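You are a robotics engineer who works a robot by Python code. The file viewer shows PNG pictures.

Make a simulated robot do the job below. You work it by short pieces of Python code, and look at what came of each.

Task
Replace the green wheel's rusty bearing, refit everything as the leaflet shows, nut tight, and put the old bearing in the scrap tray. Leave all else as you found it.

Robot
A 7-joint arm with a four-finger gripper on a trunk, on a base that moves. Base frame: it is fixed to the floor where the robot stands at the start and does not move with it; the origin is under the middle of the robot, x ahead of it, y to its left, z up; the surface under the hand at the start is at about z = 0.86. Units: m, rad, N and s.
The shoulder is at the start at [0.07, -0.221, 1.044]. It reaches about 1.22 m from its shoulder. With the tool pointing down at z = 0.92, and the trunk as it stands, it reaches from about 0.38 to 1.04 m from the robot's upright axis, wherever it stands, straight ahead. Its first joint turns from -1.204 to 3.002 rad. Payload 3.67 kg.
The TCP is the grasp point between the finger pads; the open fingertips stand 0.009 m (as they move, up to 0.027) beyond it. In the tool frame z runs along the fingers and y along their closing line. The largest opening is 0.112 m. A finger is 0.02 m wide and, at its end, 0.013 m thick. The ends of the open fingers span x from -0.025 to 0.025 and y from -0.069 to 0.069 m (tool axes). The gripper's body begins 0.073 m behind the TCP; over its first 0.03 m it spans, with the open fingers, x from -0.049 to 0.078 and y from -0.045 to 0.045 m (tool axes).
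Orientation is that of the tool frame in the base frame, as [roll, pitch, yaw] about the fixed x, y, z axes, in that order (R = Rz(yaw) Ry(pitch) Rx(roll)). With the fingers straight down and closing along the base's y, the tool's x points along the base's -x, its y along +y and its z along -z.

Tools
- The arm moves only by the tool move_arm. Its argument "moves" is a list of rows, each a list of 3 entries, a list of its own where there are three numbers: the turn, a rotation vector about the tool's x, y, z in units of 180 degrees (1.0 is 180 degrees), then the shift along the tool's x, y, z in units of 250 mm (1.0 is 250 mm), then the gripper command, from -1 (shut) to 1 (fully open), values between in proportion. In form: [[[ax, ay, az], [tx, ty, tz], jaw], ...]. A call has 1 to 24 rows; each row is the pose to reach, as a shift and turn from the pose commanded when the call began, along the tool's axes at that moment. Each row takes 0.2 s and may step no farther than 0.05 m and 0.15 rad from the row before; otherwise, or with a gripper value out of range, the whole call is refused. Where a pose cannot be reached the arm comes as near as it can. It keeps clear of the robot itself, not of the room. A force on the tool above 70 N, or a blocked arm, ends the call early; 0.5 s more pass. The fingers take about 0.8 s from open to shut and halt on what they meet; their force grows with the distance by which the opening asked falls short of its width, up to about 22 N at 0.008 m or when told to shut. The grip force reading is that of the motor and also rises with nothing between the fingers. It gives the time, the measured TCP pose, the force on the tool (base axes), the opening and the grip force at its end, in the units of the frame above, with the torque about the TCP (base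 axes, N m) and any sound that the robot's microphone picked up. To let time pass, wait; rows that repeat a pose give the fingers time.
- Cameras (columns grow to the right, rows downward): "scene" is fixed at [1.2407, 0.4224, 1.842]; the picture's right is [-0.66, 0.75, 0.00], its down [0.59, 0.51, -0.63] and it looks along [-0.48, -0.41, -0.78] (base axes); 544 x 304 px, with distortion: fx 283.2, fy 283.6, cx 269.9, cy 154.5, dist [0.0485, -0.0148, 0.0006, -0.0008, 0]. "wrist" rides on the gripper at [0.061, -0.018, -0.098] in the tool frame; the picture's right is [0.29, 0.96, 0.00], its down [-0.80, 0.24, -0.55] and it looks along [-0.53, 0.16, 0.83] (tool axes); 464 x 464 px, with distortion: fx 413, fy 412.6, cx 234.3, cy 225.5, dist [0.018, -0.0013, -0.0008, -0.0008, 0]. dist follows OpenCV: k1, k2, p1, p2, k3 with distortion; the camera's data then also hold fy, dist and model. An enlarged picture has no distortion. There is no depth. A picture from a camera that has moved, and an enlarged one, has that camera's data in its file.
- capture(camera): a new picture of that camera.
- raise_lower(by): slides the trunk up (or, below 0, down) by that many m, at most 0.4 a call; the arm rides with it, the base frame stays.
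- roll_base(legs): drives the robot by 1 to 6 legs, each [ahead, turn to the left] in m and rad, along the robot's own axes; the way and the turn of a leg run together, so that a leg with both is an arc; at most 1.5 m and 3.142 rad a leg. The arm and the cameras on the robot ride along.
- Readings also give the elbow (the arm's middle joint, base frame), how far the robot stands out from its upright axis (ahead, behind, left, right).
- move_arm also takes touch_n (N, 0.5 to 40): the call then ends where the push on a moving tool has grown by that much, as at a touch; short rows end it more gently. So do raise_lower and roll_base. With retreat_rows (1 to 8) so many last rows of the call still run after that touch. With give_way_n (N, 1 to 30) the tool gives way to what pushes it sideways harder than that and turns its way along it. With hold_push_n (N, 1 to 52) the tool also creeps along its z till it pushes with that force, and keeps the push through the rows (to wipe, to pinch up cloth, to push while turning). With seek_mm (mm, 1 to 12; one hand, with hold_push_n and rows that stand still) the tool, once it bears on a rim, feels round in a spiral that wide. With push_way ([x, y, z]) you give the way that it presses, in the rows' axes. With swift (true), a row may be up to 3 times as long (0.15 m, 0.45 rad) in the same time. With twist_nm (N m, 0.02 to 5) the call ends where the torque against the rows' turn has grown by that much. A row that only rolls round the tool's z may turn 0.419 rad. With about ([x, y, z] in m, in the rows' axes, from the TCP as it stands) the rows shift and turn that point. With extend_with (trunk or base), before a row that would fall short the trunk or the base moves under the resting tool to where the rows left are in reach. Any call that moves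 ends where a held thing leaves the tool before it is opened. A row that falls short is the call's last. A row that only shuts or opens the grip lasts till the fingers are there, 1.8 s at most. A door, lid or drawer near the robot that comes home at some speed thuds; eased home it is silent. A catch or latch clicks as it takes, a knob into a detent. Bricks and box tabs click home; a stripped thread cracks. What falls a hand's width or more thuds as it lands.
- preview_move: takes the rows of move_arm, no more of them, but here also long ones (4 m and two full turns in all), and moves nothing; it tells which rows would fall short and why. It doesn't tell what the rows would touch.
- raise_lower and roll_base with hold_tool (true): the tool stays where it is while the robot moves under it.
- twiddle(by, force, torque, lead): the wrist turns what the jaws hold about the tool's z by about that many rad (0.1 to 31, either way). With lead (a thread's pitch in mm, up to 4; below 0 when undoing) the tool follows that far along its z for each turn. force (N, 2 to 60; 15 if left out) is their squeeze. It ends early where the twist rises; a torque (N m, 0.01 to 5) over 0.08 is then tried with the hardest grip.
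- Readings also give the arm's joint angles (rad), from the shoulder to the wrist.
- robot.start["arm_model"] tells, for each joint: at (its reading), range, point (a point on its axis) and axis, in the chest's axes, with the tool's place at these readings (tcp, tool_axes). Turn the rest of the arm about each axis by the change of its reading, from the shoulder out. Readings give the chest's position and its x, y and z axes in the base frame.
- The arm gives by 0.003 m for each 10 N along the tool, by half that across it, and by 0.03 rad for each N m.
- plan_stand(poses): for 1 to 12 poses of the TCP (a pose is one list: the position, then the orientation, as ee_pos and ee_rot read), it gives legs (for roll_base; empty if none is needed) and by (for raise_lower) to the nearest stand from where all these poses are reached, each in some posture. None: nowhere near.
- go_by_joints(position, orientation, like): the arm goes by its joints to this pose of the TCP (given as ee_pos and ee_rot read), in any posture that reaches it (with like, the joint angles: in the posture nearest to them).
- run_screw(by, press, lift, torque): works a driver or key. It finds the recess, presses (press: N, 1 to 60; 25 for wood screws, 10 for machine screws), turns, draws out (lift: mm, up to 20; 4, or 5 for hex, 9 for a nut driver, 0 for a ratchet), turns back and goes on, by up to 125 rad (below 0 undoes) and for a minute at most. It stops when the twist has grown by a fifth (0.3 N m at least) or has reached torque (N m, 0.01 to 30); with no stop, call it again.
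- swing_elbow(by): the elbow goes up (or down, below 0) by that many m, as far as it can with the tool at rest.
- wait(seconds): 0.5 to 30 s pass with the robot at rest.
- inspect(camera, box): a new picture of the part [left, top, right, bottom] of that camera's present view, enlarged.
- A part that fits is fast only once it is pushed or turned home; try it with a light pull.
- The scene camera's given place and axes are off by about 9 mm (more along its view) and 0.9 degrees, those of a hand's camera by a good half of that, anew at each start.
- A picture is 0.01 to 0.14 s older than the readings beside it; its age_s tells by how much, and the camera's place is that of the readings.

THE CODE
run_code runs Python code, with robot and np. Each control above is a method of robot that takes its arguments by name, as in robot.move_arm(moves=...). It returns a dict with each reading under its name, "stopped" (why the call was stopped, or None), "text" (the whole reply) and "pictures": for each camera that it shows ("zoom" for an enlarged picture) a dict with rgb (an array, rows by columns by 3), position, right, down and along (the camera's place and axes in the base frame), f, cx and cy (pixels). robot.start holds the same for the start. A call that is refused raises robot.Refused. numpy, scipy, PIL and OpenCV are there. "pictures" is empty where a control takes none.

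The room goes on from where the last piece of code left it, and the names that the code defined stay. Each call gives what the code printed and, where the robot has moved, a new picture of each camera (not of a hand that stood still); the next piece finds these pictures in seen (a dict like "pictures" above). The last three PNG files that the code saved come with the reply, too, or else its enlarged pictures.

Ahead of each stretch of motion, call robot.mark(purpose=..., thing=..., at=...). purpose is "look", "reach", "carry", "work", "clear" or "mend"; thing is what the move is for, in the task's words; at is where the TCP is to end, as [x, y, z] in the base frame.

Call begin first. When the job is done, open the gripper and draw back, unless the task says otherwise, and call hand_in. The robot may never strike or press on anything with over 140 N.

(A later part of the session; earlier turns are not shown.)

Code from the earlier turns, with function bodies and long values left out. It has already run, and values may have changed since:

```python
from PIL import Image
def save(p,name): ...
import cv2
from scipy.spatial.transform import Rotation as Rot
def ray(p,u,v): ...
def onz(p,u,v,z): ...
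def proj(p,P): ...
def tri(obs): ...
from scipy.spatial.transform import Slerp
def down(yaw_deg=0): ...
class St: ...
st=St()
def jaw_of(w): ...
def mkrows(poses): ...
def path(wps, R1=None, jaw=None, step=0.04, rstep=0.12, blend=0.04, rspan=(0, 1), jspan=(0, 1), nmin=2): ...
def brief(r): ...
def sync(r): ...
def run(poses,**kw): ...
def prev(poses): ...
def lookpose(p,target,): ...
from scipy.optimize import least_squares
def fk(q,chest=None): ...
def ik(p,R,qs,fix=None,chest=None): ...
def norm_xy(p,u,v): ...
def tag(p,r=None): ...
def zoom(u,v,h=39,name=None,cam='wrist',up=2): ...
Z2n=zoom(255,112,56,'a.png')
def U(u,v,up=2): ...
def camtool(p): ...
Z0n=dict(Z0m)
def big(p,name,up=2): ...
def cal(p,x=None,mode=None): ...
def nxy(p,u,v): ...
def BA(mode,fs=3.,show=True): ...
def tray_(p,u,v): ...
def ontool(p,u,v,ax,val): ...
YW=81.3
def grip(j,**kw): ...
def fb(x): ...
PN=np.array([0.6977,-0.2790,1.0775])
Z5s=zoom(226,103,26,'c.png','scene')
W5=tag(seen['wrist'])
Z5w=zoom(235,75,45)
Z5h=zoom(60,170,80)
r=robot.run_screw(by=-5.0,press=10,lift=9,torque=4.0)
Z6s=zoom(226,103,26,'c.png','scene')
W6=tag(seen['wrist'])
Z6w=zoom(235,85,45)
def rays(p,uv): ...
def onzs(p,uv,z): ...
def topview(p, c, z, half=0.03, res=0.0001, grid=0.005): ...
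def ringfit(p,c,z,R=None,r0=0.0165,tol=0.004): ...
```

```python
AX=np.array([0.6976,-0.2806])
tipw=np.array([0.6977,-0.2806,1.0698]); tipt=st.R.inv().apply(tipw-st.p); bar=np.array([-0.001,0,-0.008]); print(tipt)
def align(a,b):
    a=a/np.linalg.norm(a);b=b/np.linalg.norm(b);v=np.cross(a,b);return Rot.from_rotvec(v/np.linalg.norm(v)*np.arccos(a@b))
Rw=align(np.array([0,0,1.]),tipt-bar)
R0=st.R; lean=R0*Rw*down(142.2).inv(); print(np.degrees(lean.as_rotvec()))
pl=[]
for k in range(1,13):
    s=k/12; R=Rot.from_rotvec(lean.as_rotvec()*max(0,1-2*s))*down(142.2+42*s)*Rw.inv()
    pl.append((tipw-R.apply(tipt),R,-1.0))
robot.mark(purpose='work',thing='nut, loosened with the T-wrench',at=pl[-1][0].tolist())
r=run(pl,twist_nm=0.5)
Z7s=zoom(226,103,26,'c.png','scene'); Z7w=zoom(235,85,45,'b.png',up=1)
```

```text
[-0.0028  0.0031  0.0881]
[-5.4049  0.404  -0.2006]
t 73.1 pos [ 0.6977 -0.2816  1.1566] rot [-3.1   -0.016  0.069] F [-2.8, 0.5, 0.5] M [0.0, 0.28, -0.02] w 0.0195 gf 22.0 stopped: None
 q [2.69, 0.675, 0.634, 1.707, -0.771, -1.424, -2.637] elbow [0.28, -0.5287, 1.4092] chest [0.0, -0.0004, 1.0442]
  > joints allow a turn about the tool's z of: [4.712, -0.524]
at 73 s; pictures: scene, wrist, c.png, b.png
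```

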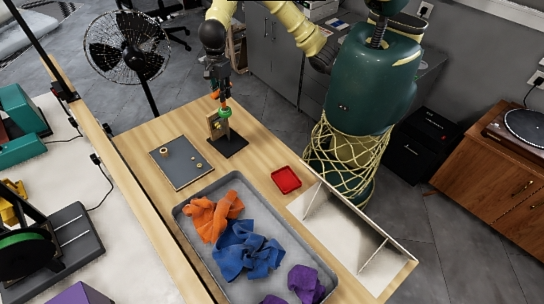

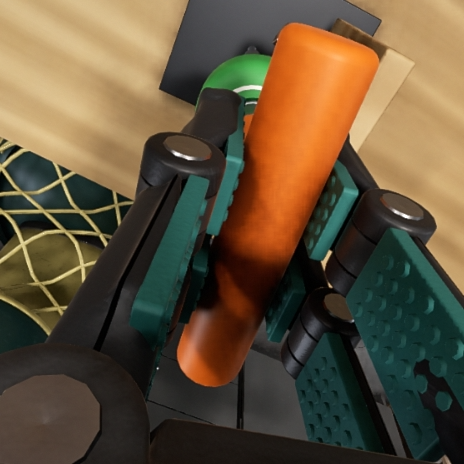

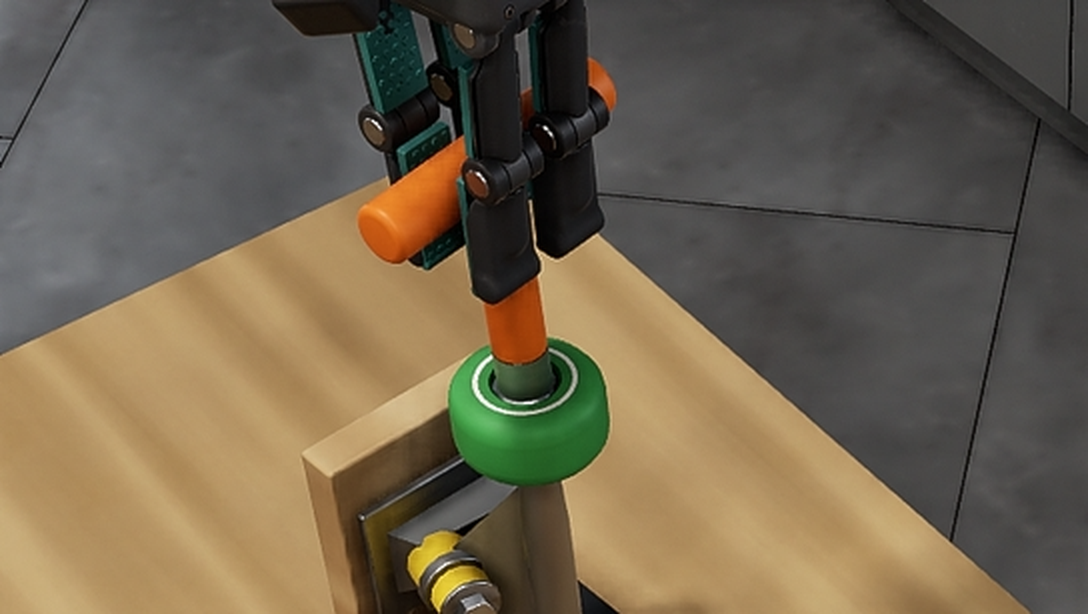

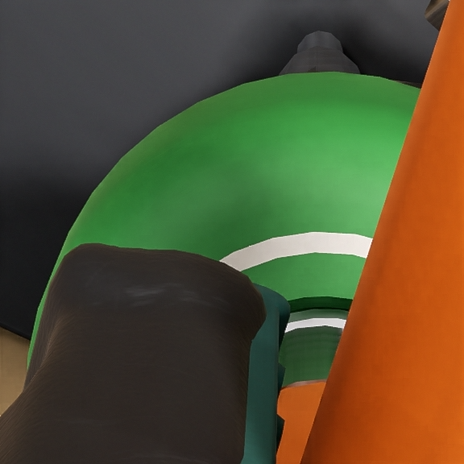

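```python
print(' 7',ringfit(Z7w,AX,1.0705,0.01694,tol=0.003))
HOLD=np.array([0.9323,-0.4360])
Rh=down(YW)*Rw.inv(); ph=np.r_[HOLD,0.914]-Rh.apply(tipt)
robot.mark(purpose='carry',thing='T-wrench back to its holder',at=(ph-[0,0,0.045]).tolist())
p0=st.p.copy()
pl=path([p0+[0,0,0.075],[0.86,-0.39,1.19],ph+[0,0,0.09],ph],Rh,blend=0.09,rspan=(0.1,0.85),step=0.035)
pl=[(p0+[0,0,0.003],st.R,-1.0)]+pl
r=run(pl)
W8=tag(robot.capture(camera='wrist')['pictures']['wrist']); Z8s=zoom(160,140,26,'c.png','scene'); Z8w=zoom(235,85,45,'b.png'); big(Z5h,'a.png')
```

```text
7 (array([ 0.6966, -0.2813]), 0.01694, 2904, np.float64(0.00048))
t 79.5 pos [ 0.9327 -0.4377  1.0018] rot [-3.103 -0.007 -1.721] F [0.8, 0.4, -1.0] M [-0.01, 0.01, -0.03] w 0.0195 gf 21.6 stopped: None
 q [2.274, 0.445, 0.323, 1.063, -0.569, -1.258, -1.375] elbow [0.4557, -0.4319, 1.3221] chest [0.0018, -0.0015, 1.0441]
  > joints allow a turn about the tool's z of: [5.061, -1.745]
at 80 s; pictures: scene, wrist, c.png, b.png, a.png
```

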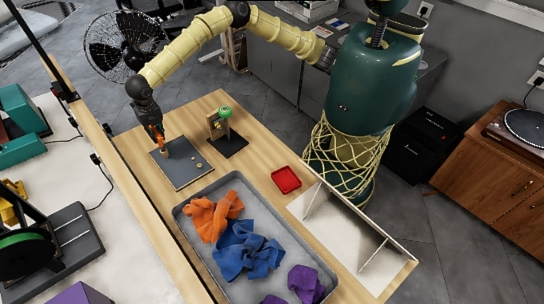

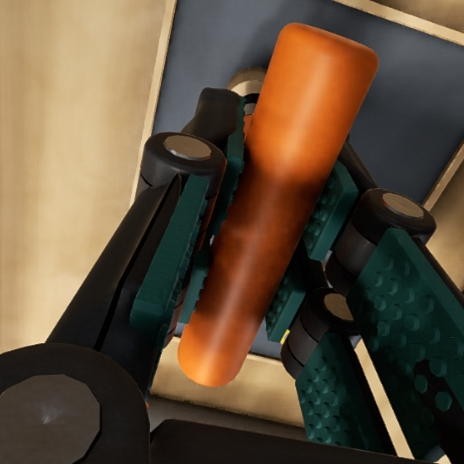

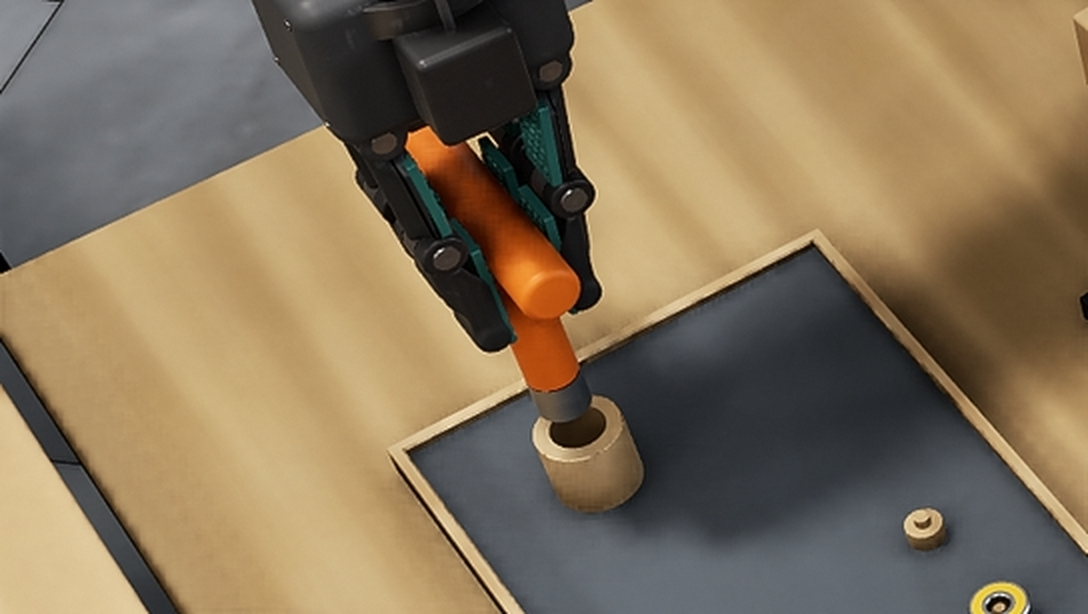

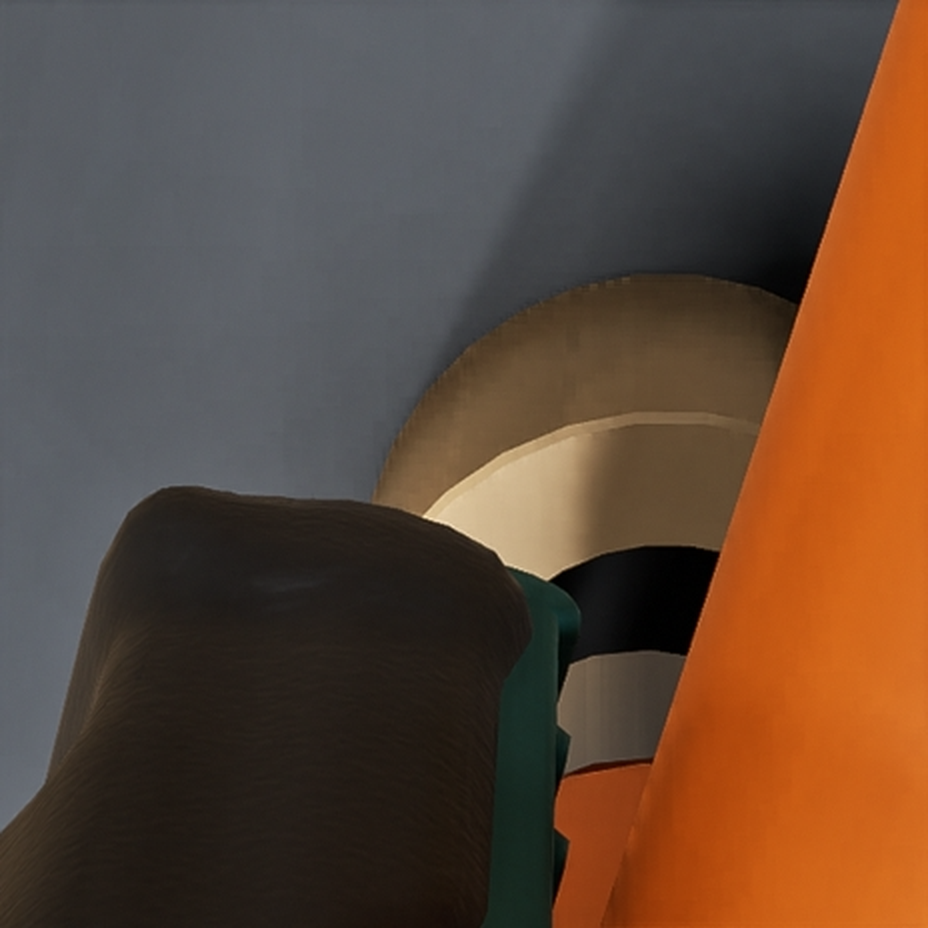

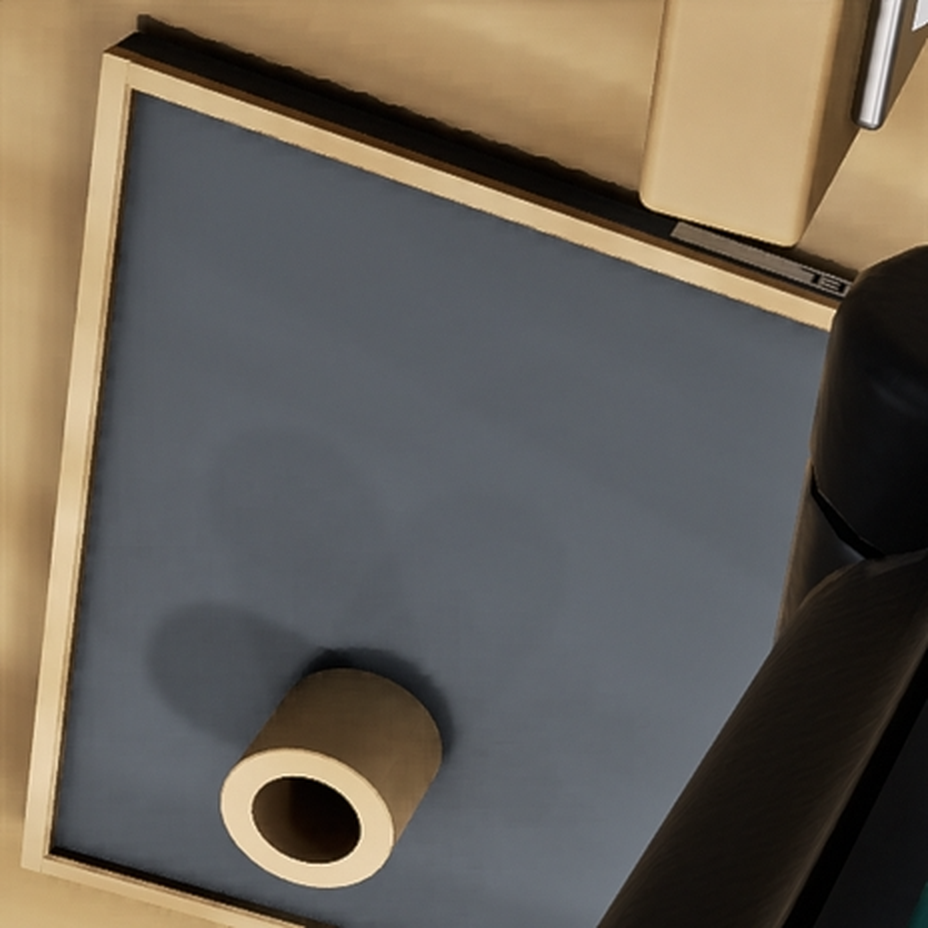

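```python
def crop(p,u,v,h,name,up=8,g=10):
    im=Image.fromarray(p['rgb']).crop((u-h,v-h,u+h,v+h)).resize((2*h*up,2*h*up),Image.BICUBIC); im.save(name)
    return lambda a,b:(u-h+(a+.5)/up-.5,v-h+(b+.5)/up-.5)
def circ(p,uv,z,R=None,c0=None):
    P=onzs(cal(p),uv,z)[:,:2]; c0=P.mean(0) if c0 is None else c0
    s=least_squares(lambda x:np.linalg.norm(P-x[:2],axis=1)-(R or x[2]),np.r_[c0[:2],0.01]); return s.x[:2],round(float(R or s.x[2]),5),round(float(s.fun.std()),5)
hin5=[U(*a) for a in[(251,810),(297,776),(361,828),(316,863),(270,784),(345,795),(268,845),(346,855)]]
hin8=[U(*a) for a in[(550,580),(590,559),(630,548),(675,545),(718,551)]]
hout5=[U(*a) for a in[(221,800),(290,747),(394,835),(325,888),(245,760),(365,780),(250,860),(375,872)]]
hout8=[U(*a) for a in[(425,514),(480,467),(560,428),(650,412),(720,413),(760,422)]]
sock8=[U(*a) for a in[(572,663),(600,655),(645,650),(686,654)]]
for z in(0.894,0.897,0.90,0.903):
    a=circ(Z5h,hin5,z); b=circ(Z5h,hout5,z); print(z,a,circ(Z8w,hin8,z,a[1],HOLD),b,circ(Z8w,hout8,z,b[1],HOLD), onz(cal(Z8s),*U(578,426),z))
print(circ(Z8w,sock8,0.914,0.0098,HOLD), Z8w['tp']+Z8w['tR'].apply(tipt))
cf=crop(Z8s,285,200,45,'c.png',12)
```

```text
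0.894 (array([ 0.9348, -0.4371]), 0.01015, 0.00026) (array([ 0.9316, -0.4348]), 0.01015, 1e-05) (array([ 0.9346, -0.437 ]), 0.01613, 0.00018) (array([ 0.9316, -0.4349]), 0.01613, 3e-05) [ 0.9299 -0.4393  0.894 ]
0.897 (array([ 0.9325, -0.436 ]), 0.01007, 0.00026) (array([ 0.9318, -0.4356]), 0.01007, 1e-05) (array([ 0.9323, -0.4359]), 0.016, 0.00018) (array([ 0.9318, -0.4357]), 0.016, 3e-05) [ 0.9309 -0.4366  0.897 ]
0.9 (array([ 0.9302, -0.4349]), 0.00999, 0.00026) (array([ 0.9319, -0.4365]), 0.00999, 1e-05) (array([ 0.9299, -0.4348]), 0.01587, 0.00018) (array([ 0.9319, -0.4365]), 0.01587, 3e-05) [ 0.9319 -0.4339  0.9   ]
0.903 (array([ 0.9278, -0.4339]), 0.00991, 0.00025) (array([ 0.9321, -0.4373]), 0.00991, 1e-05) (array([ 0.9276, -0.4337]), 0.01575, 0.00018) (array([ 0.932 , -0.4373]), 0.01575, 3e-05) [ 0.9328 -0.4312  0.903 ]
(array([ 0.9328, -0.4357]), 0.0098, 1e-05) [ 0.9333 -0.4356  0.9137]
at 80 s; pictures: c.png
```

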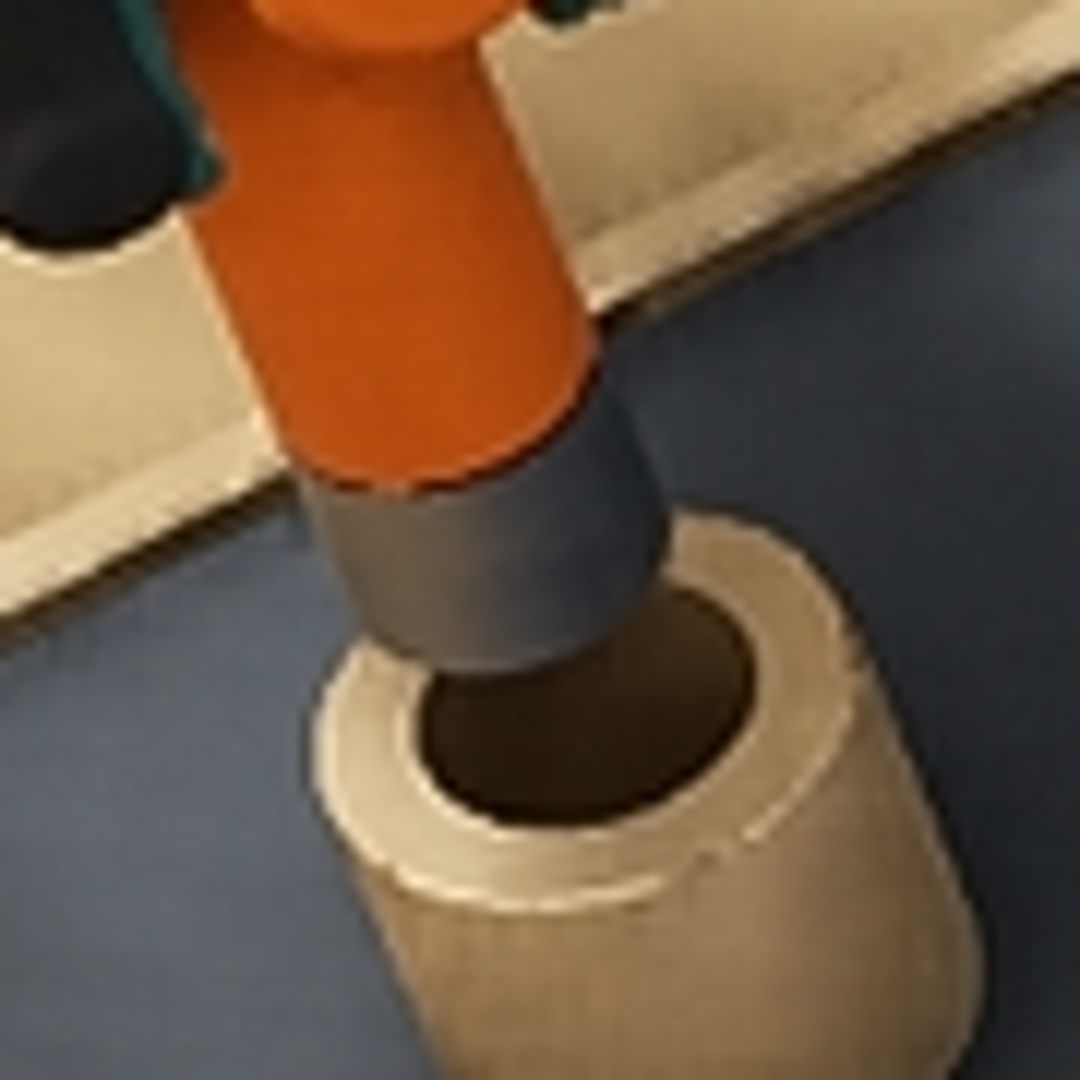

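```python
p1=st.p+[-0.0011,0.0002,0]
robot.mark(purpose='carry',thing='T-wrench into its holder',at=[p1[0],p1[1],0.956])
pl=path([p1-[0,0,0.008],[p1[0],p1[1],0.954]],step=0.006,blend=0.002)
r=run(pl,touch_n=4)
```

```text
t 82.5 pos [ 0.9327 -0.4378  0.956 ] rot [-3.103 -0.007 -1.721] F [-0.9, 0.0, -1.2] M [-0.01, 0.01, 0.03] w 0.0195 gf 21.9 stopped: stopped in row 11: the force on the tool changed by as much as was asked; the commanded pose now lies on the row's line, as far along as the tool got
 q [2.244, 0.452, 0.311, 1.105, -0.574, -1.19, -1.363] elbow [0.4613, -0.4367, 1.31] chest [0.0016, -0.0014, 1.044]
  > joints allow a turn about the tool's z of: [5.061, -1.745]
  > stopped in row 11: the force on the tool changed by as much as was asked; the commanded pose now lies on the row's line, as far along as the tool got
at 83 s; pictures: scene, wrist
```

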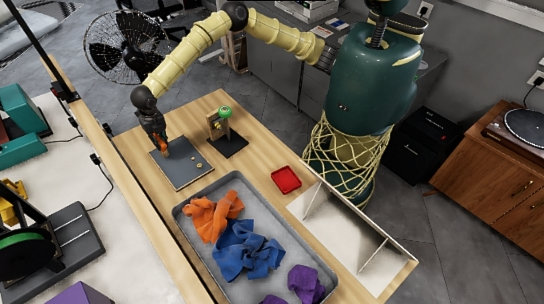

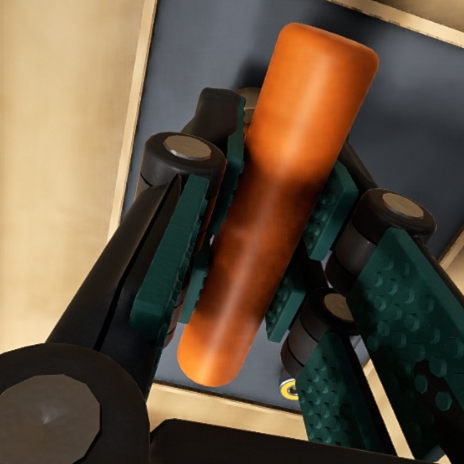

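```python
st.p=np.array([p1[0],p1[1],0.956]); st.R=Rh
LOG=[]
def run(poses,quiet=False,**kw):
    while poses:
        ch,poses=poses[:24],poses[24:]; prevp=[(st.p,st.R,st.jaw)]+list(ch)
        r=robot.move_arm(moves=mkrows(ch),**kw); st.last=r
        st.p,st.R,st.jaw=np.array(ch[-1][0]),ch[-1][1],ch[-1][2]
        if any(k in kw for k in('hold_push_n','give_way_n')): sync(r)
        elif r['stopped']:
            if 'lies on the row' in r['stopped']:
                m=np.array(r['ee_pos']);mR=Rot.from_euler('xyz',r['ee_rot']);best=None
                for a,b in zip(prevp[:-1],prevp[1:]):
                    sl=Slerp([0,1],Rot.concatenate([a[1],b[1]]))
                    for t in np.linspace(0,1,41):
                        p=np.array(a[0])*(1-t)+np.array(b[0])*t;R=sl(t);e=np.hypot(np.linalg.norm(p-m),0.2*(R.inv()*mR).magnitude())
                        if best is None or e<best[0]: best=(e,p,R)
                st.p,st.R=best[1:]
            else: sync(r)
        if r['stopped']: break
    d=np.array(r['ee_pos'])-st.p; dr=(Rot.from_euler('xyz',r['ee_rot'])*st.R.inv()).as_rotvec(); LOG.append((r['time_s'],d,dr))
    if not quiet: brief(r); print(' meas-cmd mm',d*1000,'mrad',np.round(dr*1000,1))
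    return r
robot.mark(purpose='clear',thing='T-wrench',at=[st.p[0],st.p[1],1.03])
r=grip(jaw_of(0.04),quiet=True)
robot.mark(purpose='reach',thing='nut',at=[AX[0],AX[1],1.099])
pl=path([st.p+[0,0,0.15],[0.76,-0.32,1.15],[AX[0],AX[1],1.15],[AX[0],AX[1],1.118]],down(60),jaw=jaw_of(0.03),blend=0.08,rspan=(0.15,0.9),jspan=(0.3,0.8),step=0.035)
r=run(pl)
Z9=zoom(245,165,55,'a.png'); Z9s=zoom(226,103,26,'c.png','scene')
```

```text
t 86.9 pos [ 0.6997 -0.2823  1.1186] rot [-3.141  0.01  -2.095] F [0.0, -0.2, -0.6] M [-0.02, 0.0, 0.01] w 0.0316 gf 0.0 stopped: None
 q [2.824, 0.36, 0.216, 1.754, -0.436, -1.161, -0.761] elbow [0.2551, -0.3954, 1.4996] chest [0.0014, -0.0013, 1.044]
  > joints allow a turn about the tool's z of: [2.793, -2.618]
 meas-cmd mm [ 2.1 -1.7  0.6] mrad [ 8.4 -5.5 -0.6]
at 87 s; pictures: scene, wrist, a.png, c.png
```

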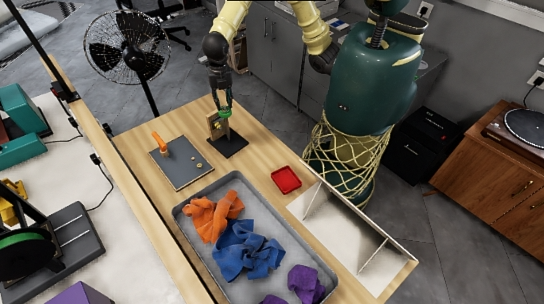

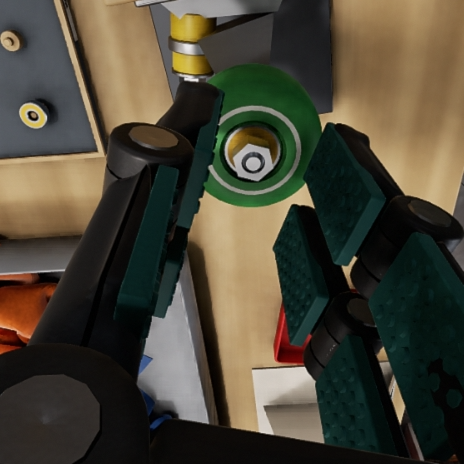

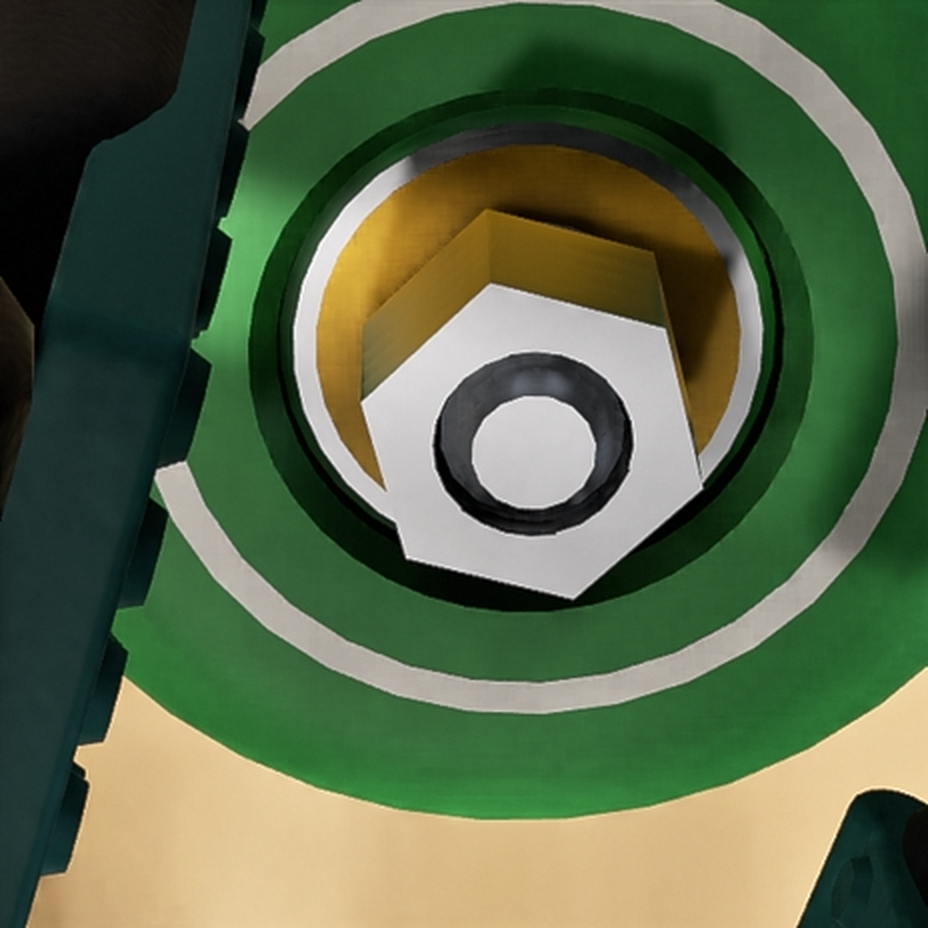

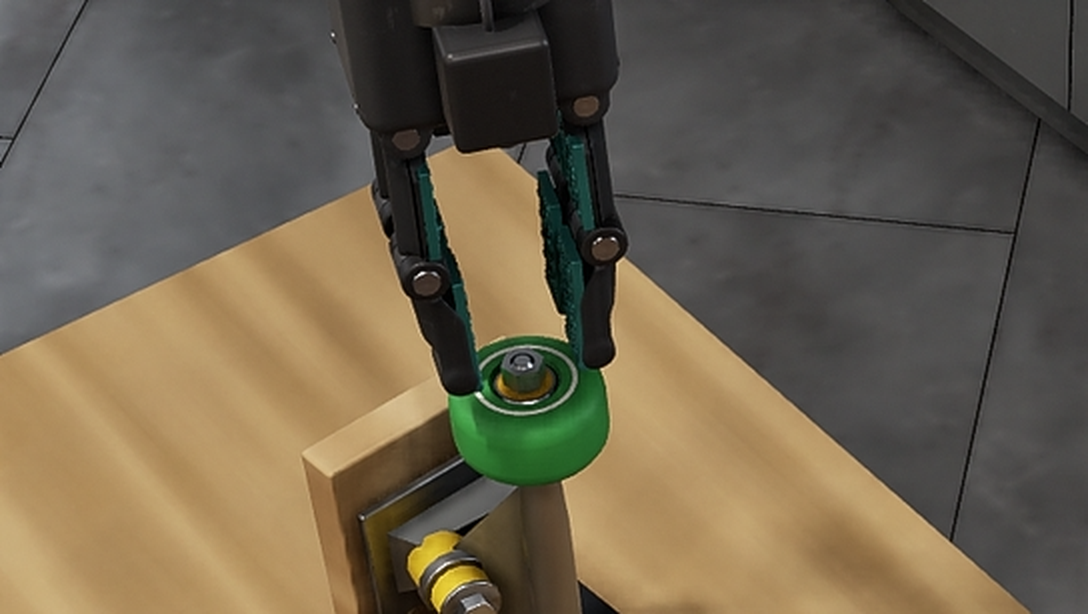

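```python
sync(st.last); W9=tag(seen['wrist']); print(camtool(W9))
Z9p=zoom(55,85,78,'a.png'); Z9l=zoom(255,365,39,'b.png',up=1); Z9q=zoom(325,140,50,'c.png')
cu=[U(*a) for a in[(492,283),(362,402),(406,558),(574,600),(702,485),(664,329)]]
for z in(1.075,1.077,1.079):
    cs=onzs(cal(Z9),cu,z); c=cs.mean(0); print(z,c,np.degrees(np.arctan2(*(cs-c)[:,1::-1].T))%60,np.linalg.norm(cs-c,axis=1).mean())
for z in(1.068,1.070,1.072): print(z,ringfit(Z9,AX,z),ringfit(Z2n,AX,z))
```

```text
(array([ 0.0599, -0.0185, -0.0989]), array([[ 0.2883, -0.7966, -0.5313],
       [ 0.9576,  0.2402,  0.1596],
       [ 0.0004, -0.5547,  0.832 ]]))
1.075 [ 0.6992 -0.2796  1.075 ] [30.8559 31.1312 31.2233 31.286  32.0505 31.2782] 0.007687458242846216
1.077 [ 0.699  -0.2806  1.077 ] [30.8559 31.1312 31.2233 31.286  32.0505 31.2782] 0.007575977803382973
1.079 [ 0.6989 -0.2815  1.079 ] [30.8559 31.1312 31.2233 31.286  32.0505 31.2782] 0.007464497363919696
1.068 (array([ 0.6989, -0.2803]), np.float64(0.01716), 10073, np.float64(0.00048)) (array([ 0.6974, -0.2791]), np.float64(0.01716), 13542, np.float64(0.00049))
1.07 (array([ 0.6988, -0.2812]), np.float64(0.01692), 10073, np.float64(0.00047)) (array([ 0.6972, -0.2798]), np.float64(0.01698), 13542, np.float64(0.00048))
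1.072 (array([ 0.6986, -0.2821]), np.float64(0.01669), 10073, np.float64(0.00047)) (array([ 0.6971, -0.2805]), np.float64(0.0168), 13542, np.float64(0.00048))
at 87 s; pictures: a.png, b.png, c.png
```

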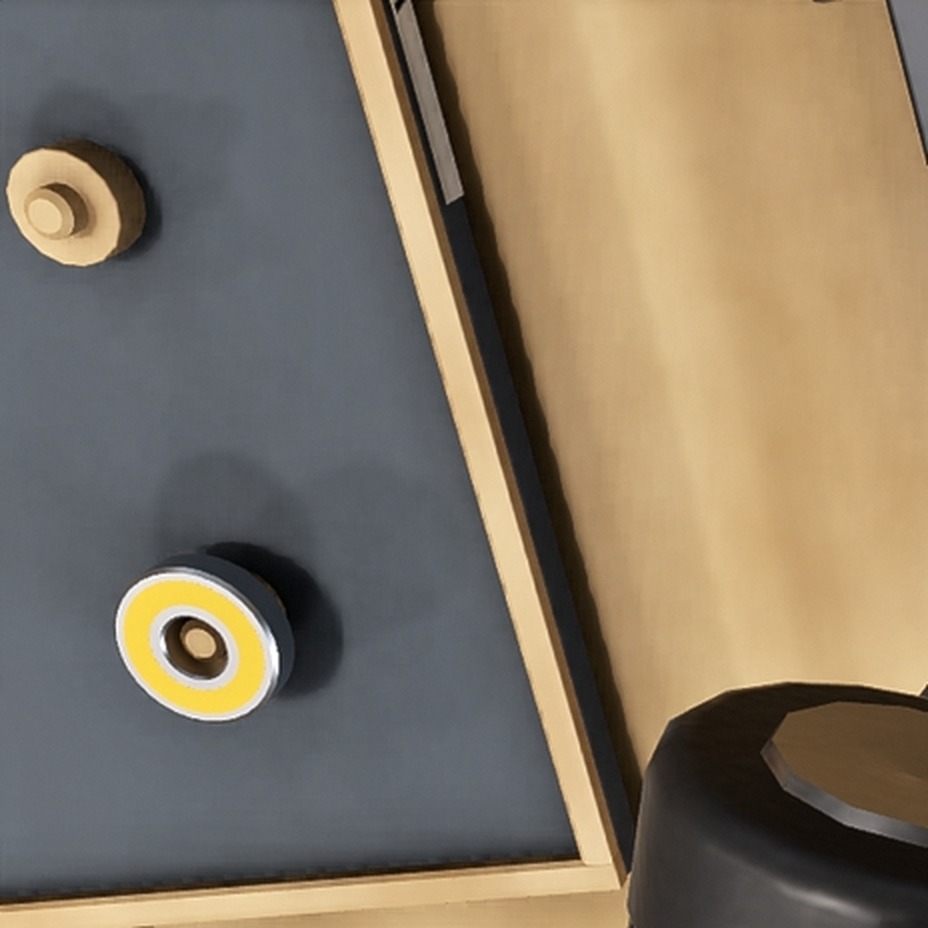

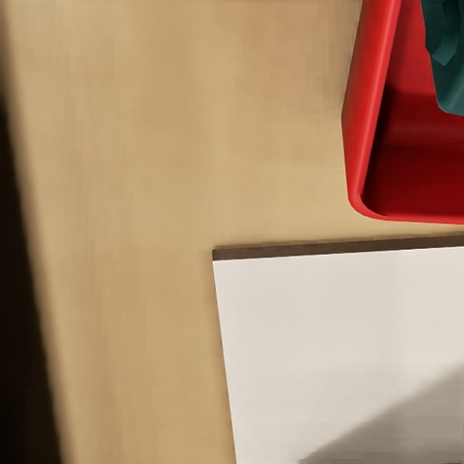

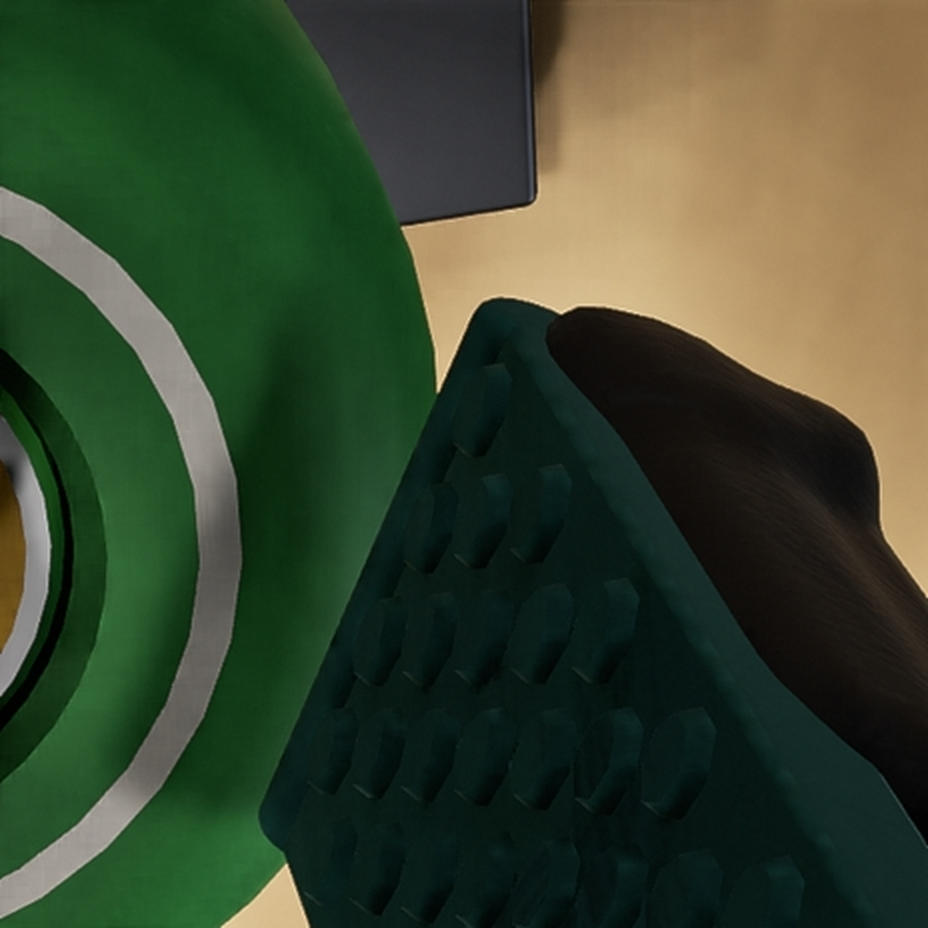

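```python
st.p=np.array([0.6984,-0.2817,1.1186])
pn=np.array([AX[0],AX[1],1.0990])
robot.mark(purpose='reach',thing='nut',at=pn.tolist())
r=run(path([pn+[0,0,0.008],pn],down(61.3),jaw=jaw_of(0.02),step=0.006,blend=0.004),touch_n=3)
Z10=zoom(245,185,55,'a.png'); Z10s=zoom(226,108,26,'c.png','scene')
```

```text
t 88.4 pos [ 0.6987 -0.2813  1.0983] rot [ 3.141 -0.003 -2.07 ] F [0.5, -0.1, -0.2] M [0.03, 0.01, -0.01] w 0.0209 gf 0.0 stopped: None
 q [2.805, 0.368, 0.223, 1.777, -0.463, -1.138, -0.761] elbow [0.2656, -0.403, 1.4928] chest [-0.0007, -0.0001, 1.0432]
  > joints allow a turn about the tool's z of: [2.793, -2.618]
 meas-cmd mm [ 1.1 -0.7 -0.7] mrad [-2.3  2.   1.7]
at 88 s; pictures: scene, wrist, a.png, c.png
```

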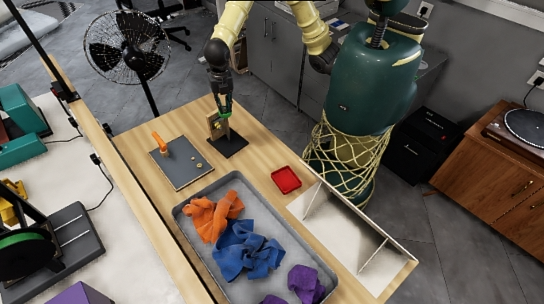

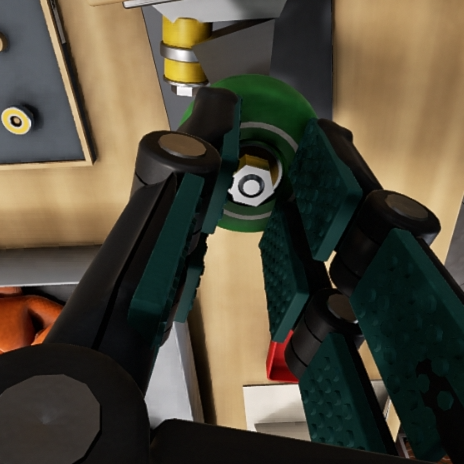

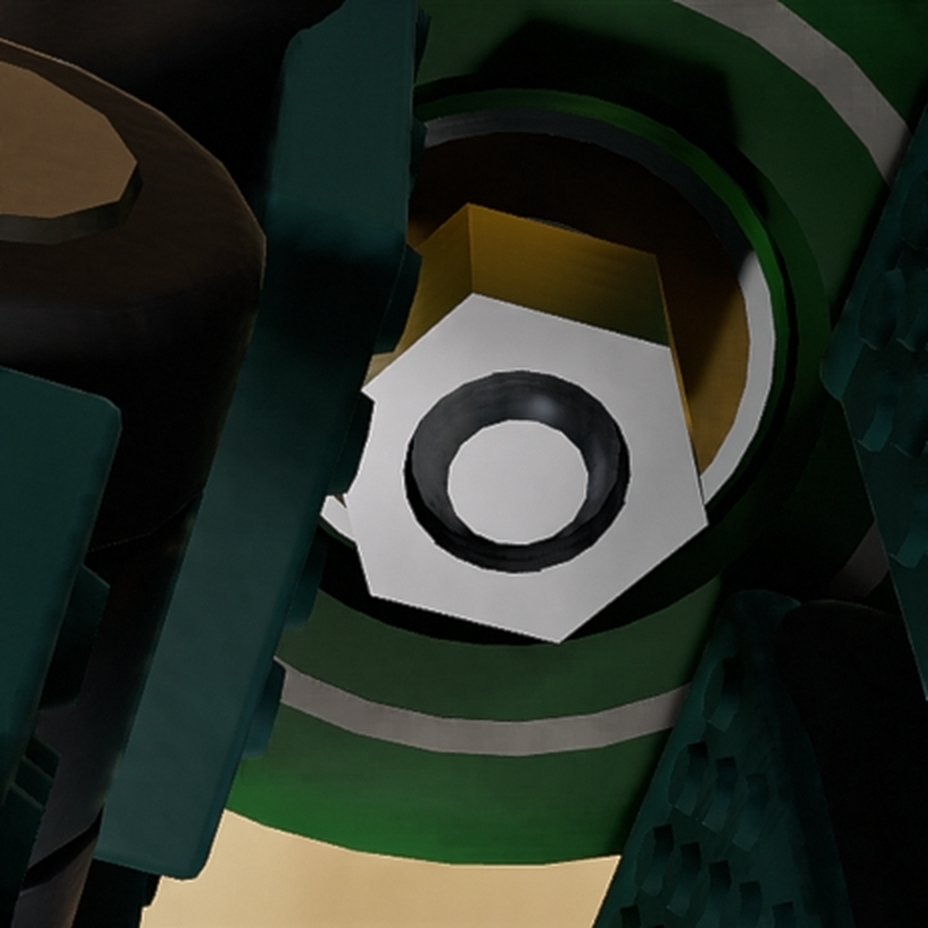

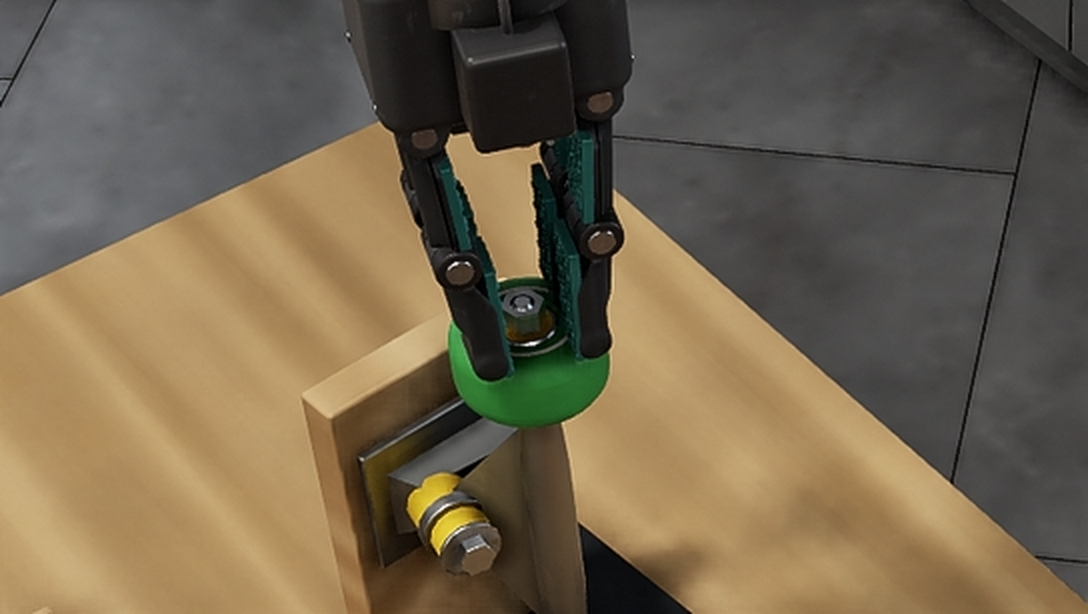

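```python
def hexfit(p,pts,idx=None,Rn=0.007506,tilt=False):
    idx=range(len(pts)) if idx is None else idx; rs=[tray_(p,*a) for a in pts]
    best=None
    for a0 in np.arange(0,6.2,1.0):
      for sg in(1,-1):
        def f(x):
            e=[];Rt=Rot.from_rotvec([x[4],x[5],0]) if tilt else Rot.identity()
            for k,(o,d) in zip(idx,rs):
                a=x[3]+sg*k*np.pi/3;P=x[:3]+Rt.apply([Rn*np.cos(a),Rn*np.sin(a),0]); e+=list(np.cross(P-o,d/np.linalg.norm(d)))
            return np.array(e)*1000
        s=least_squares(f,[0,0,0.02,a0]+([0,0] if tilt else []))
        if best is None or s.cost<best.cost: best=s
    x=best.x; print('hex centre mm',x[:3]*1000,'corner deg',np.degrees(x[3])%60,'tilt',np.degrees(x[4:]),'rms',np.sqrt(2*best.cost/len(pts))); return x
x=hexfit(Z10,[U(*a) for a in[(473,293),(370,595),(559,643),(708,523),(669,347)]],[0,2,3,4,5])
x=hexfit(Z9,cu)
print(ontool(Z10,*U(820,375),0,0.005),ontool(Z10,*U(722,598),0,-0.005),ontool(Z10,*U(820,375),1,0.0105),ontool(Z10,*U(722,598),1,0.0105))
c=ringfit(Z10,AX,1.070) if False else None
```

```text
hex centre mm [ 114.1924  -45.3193 -209.7119] corner deg 29.970284825808534 tilt [] rms 0.023451552233748344
hex centre mm [ 115.2657  -47.1633 -230.4003] corner deg 28.730002398927013 tilt [] rms 0.05961821900569925
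[0.005  0.0106 0.0262] [-0.005   0.01    0.0255] [0.0051 0.0105 0.026 ] [-0.0059  0.0105  0.0272]
at 88 s; pictures: none, as the robot has not moved
```

```python
def hexfit(p,pts,idx=None,Rn=0.007506,tilt=False):
    idx=range(len(pts)) if idx is None else idx; rs=[tray_(p,*a) for a in pts]
    best=None
    for a0 in np.arange(0,6.2,1.0):
      for sg in(1,-1):
        def f(x):
            e=[];Rt=Rot.from_rotvec([x[4],x[5],0]) if tilt else Rot.identity()
            for k,(o,d) in zip(idx,rs):
                a=x[3]+sg*k*np.pi/3;P=x[:3]+Rt.apply([Rn*np.cos(a),Rn*np.sin(a),0]); e+=list(np.cross(P-o,d/np.linalg.norm(d)))
            return np.array(e)*1000
        s=least_squares(f,[0,0,0.02,a0]+([0,0] if tilt else []))
        if s.x[2]>-0.05 and (not tilt or np.hypot(*s.x[4:])<0.4) and (best is None or s.cost<best.cost): best=s
    x=best.x; print('hex centre mm',x[:3]*1000,'corner deg',np.degrees(x[3])%60,'tilt',np.degrees(x[4:]),'rms',np.sqrt(2*best.cost/len(pts))); return x
x=hexfit(Z10,[U(*a) for a in[(473,293),(370,595),(559,643),(708,523),(669,347)]],[0,2,3,4,5])
d=st.R.apply([x[0],x[1],0]); print(d); st.p=st.p-d
robot.mark(purpose='work',thing='nut, spun off the axle',at=[AX[0],AX[1],1.107])
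r=run([(pn,st.R,jaw_of(0.016))],quiet=True)
r=robot.twiddle(by=-31,force=15,lead=-1.25); st.last=r; brief(r); sync(r)
Z11=zoom(245,185,55,'a.png'); Z11s=zoom(226,108,26,'c.png','scene')
```

```text
hex centre mm [ 0.7514 -0.566  19.9485] corner deg 29.970284826240686 tilt [] rms 0.023451552233749437
[ 0.0001 -0.0009 -0.    ]
t 151.6 pos [ 0.6984 -0.2808  1.107 ] rot [ 3.138 -0.003  0.237] F [0.7, -0.2, 0.4] M [-0.02, 0.0, 0.03] w 0.0092 gf 22.0 stopped: it has come off its thread and is still held
 q [2.63, 0.703, 0.66, 1.768, -0.862, -1.398, -2.744] elbow [0.2958, -0.5409, 1.3891] chest [0.001, -0.0004, 1.0431]
  > fingers rolled: -24.26
  > strokes: 9
  > stopped: it has come off its thread and is still held
at 152 s; pictures: scene, wrist, a.png, c.png
```

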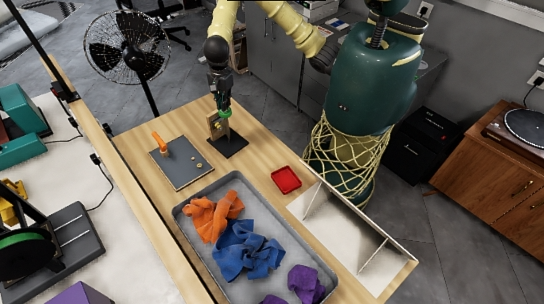

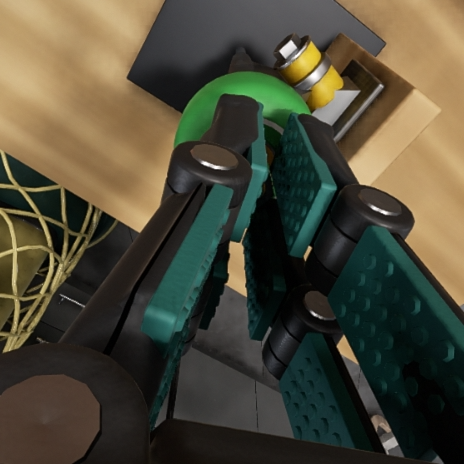

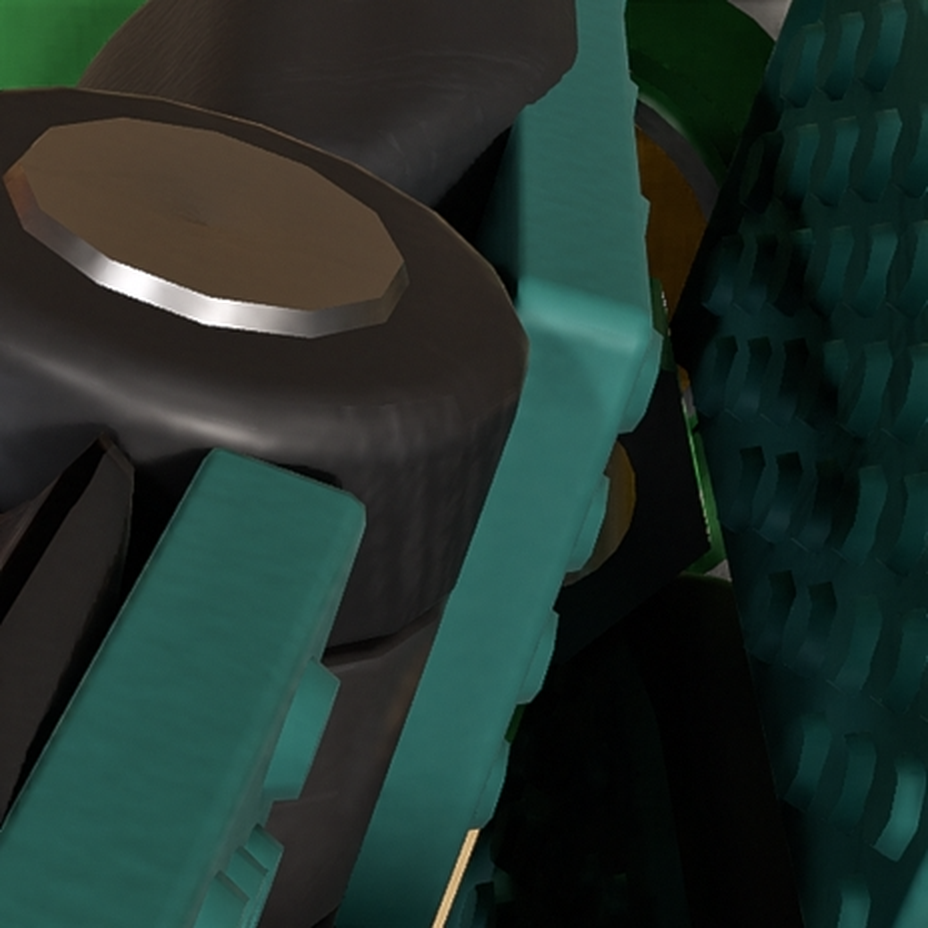

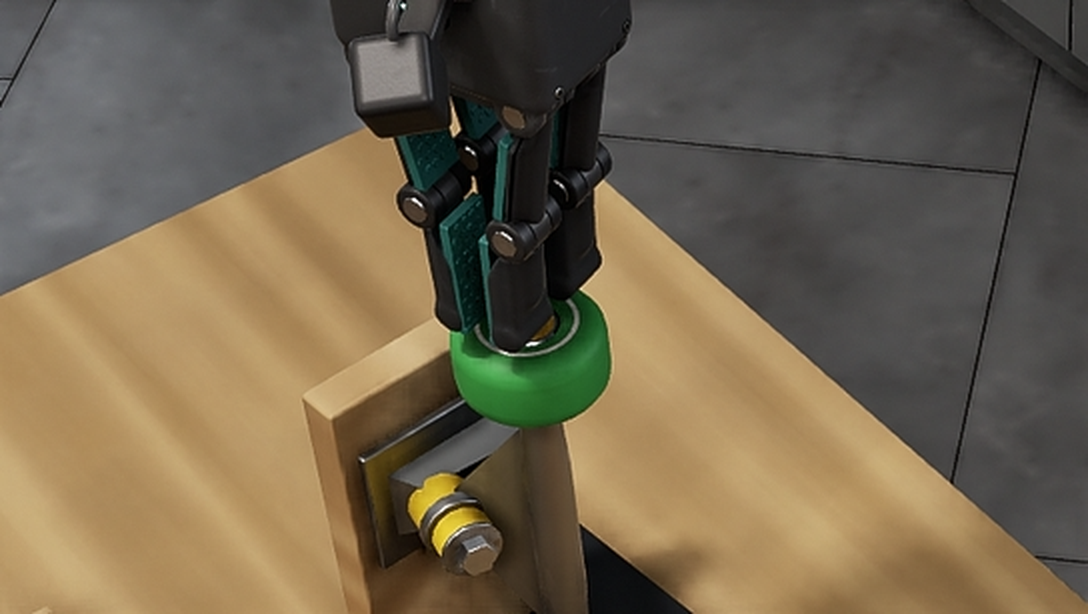

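```python
NP=np.array([0.845,-0.385])
robot.mark(purpose='carry',thing='nut to the mat',at=[NP[0],NP[1],0.896])
p0=st.p.copy()
pl=[(p0+[0,0,0.003],st.R,-1.0)]; st.jaw=-1.0
pl+=path([p0+[0,0,0.045],[NP[0],NP[1],1.135],[NP[0],NP[1],0.908]],down(YW),blend=0.08,rspan=(0.05,0.6),step=0.035,rstep=0.14)[1:]
r=run(pl)
r=run(path([[NP[0],NP[1],0.892]],step=0.003),touch_n=3)
Z12=zoom(245,185,55,'a.png',up=1); Z12s=zoom(185,150,26,'c.png','scene')
```

```text
t 158.9 pos [ 0.8435 -0.3859  0.9095] rot [-3.141  0.    -1.722] F [0.5, 0.4, 0.3] M [-0.02, 0.0, -0.02] w 0.0092 gf 21.7 stopped: None
 q [2.374, 0.456, 0.232, 1.456, -0.581, -1.018, -1.236] elbow [0.4209, -0.4413, 1.3577] chest [0.0011, -0.0005, 1.0436]
  > joints allow a turn about the tool's z of: [5.236, -2.094]
 meas-cmd mm [-1.5 -0.9  1.5] mrad [-0.1 -0.6  0.6]
t 161.0 pos [ 0.8438 -0.3845  0.8962] rot [-3.141  0.    -1.722] F [0.1, 0.1, 1.0] M [-0.02, 0.0, 0.0] w 0.0092 gf 22.1 stopped: stopped in row 8: the force on the tool changed by as much as was asked; the commanded pose now lies on the row's line, as far along as the tool got
 q [2.358, 0.454, 0.229, 1.461, -0.585, -0.998, -1.234] elbow [0.4278, -0.4404, 1.3516] chest [0.001, -0.0004, 1.0437]
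  > joints allow a turn about the tool's z of: [5.236, -2.094]
  > stopped in row 8: the force on the tool changed by as much as was asked; the commanded pose now lies on the row's line, as far along as the tool got
 meas-cmd mm [-1.2  0.5  0. ] mrad [-0.1 -0.6  0.6]
at 161 s; pictures: scene, wrist, a.png, c.png
```

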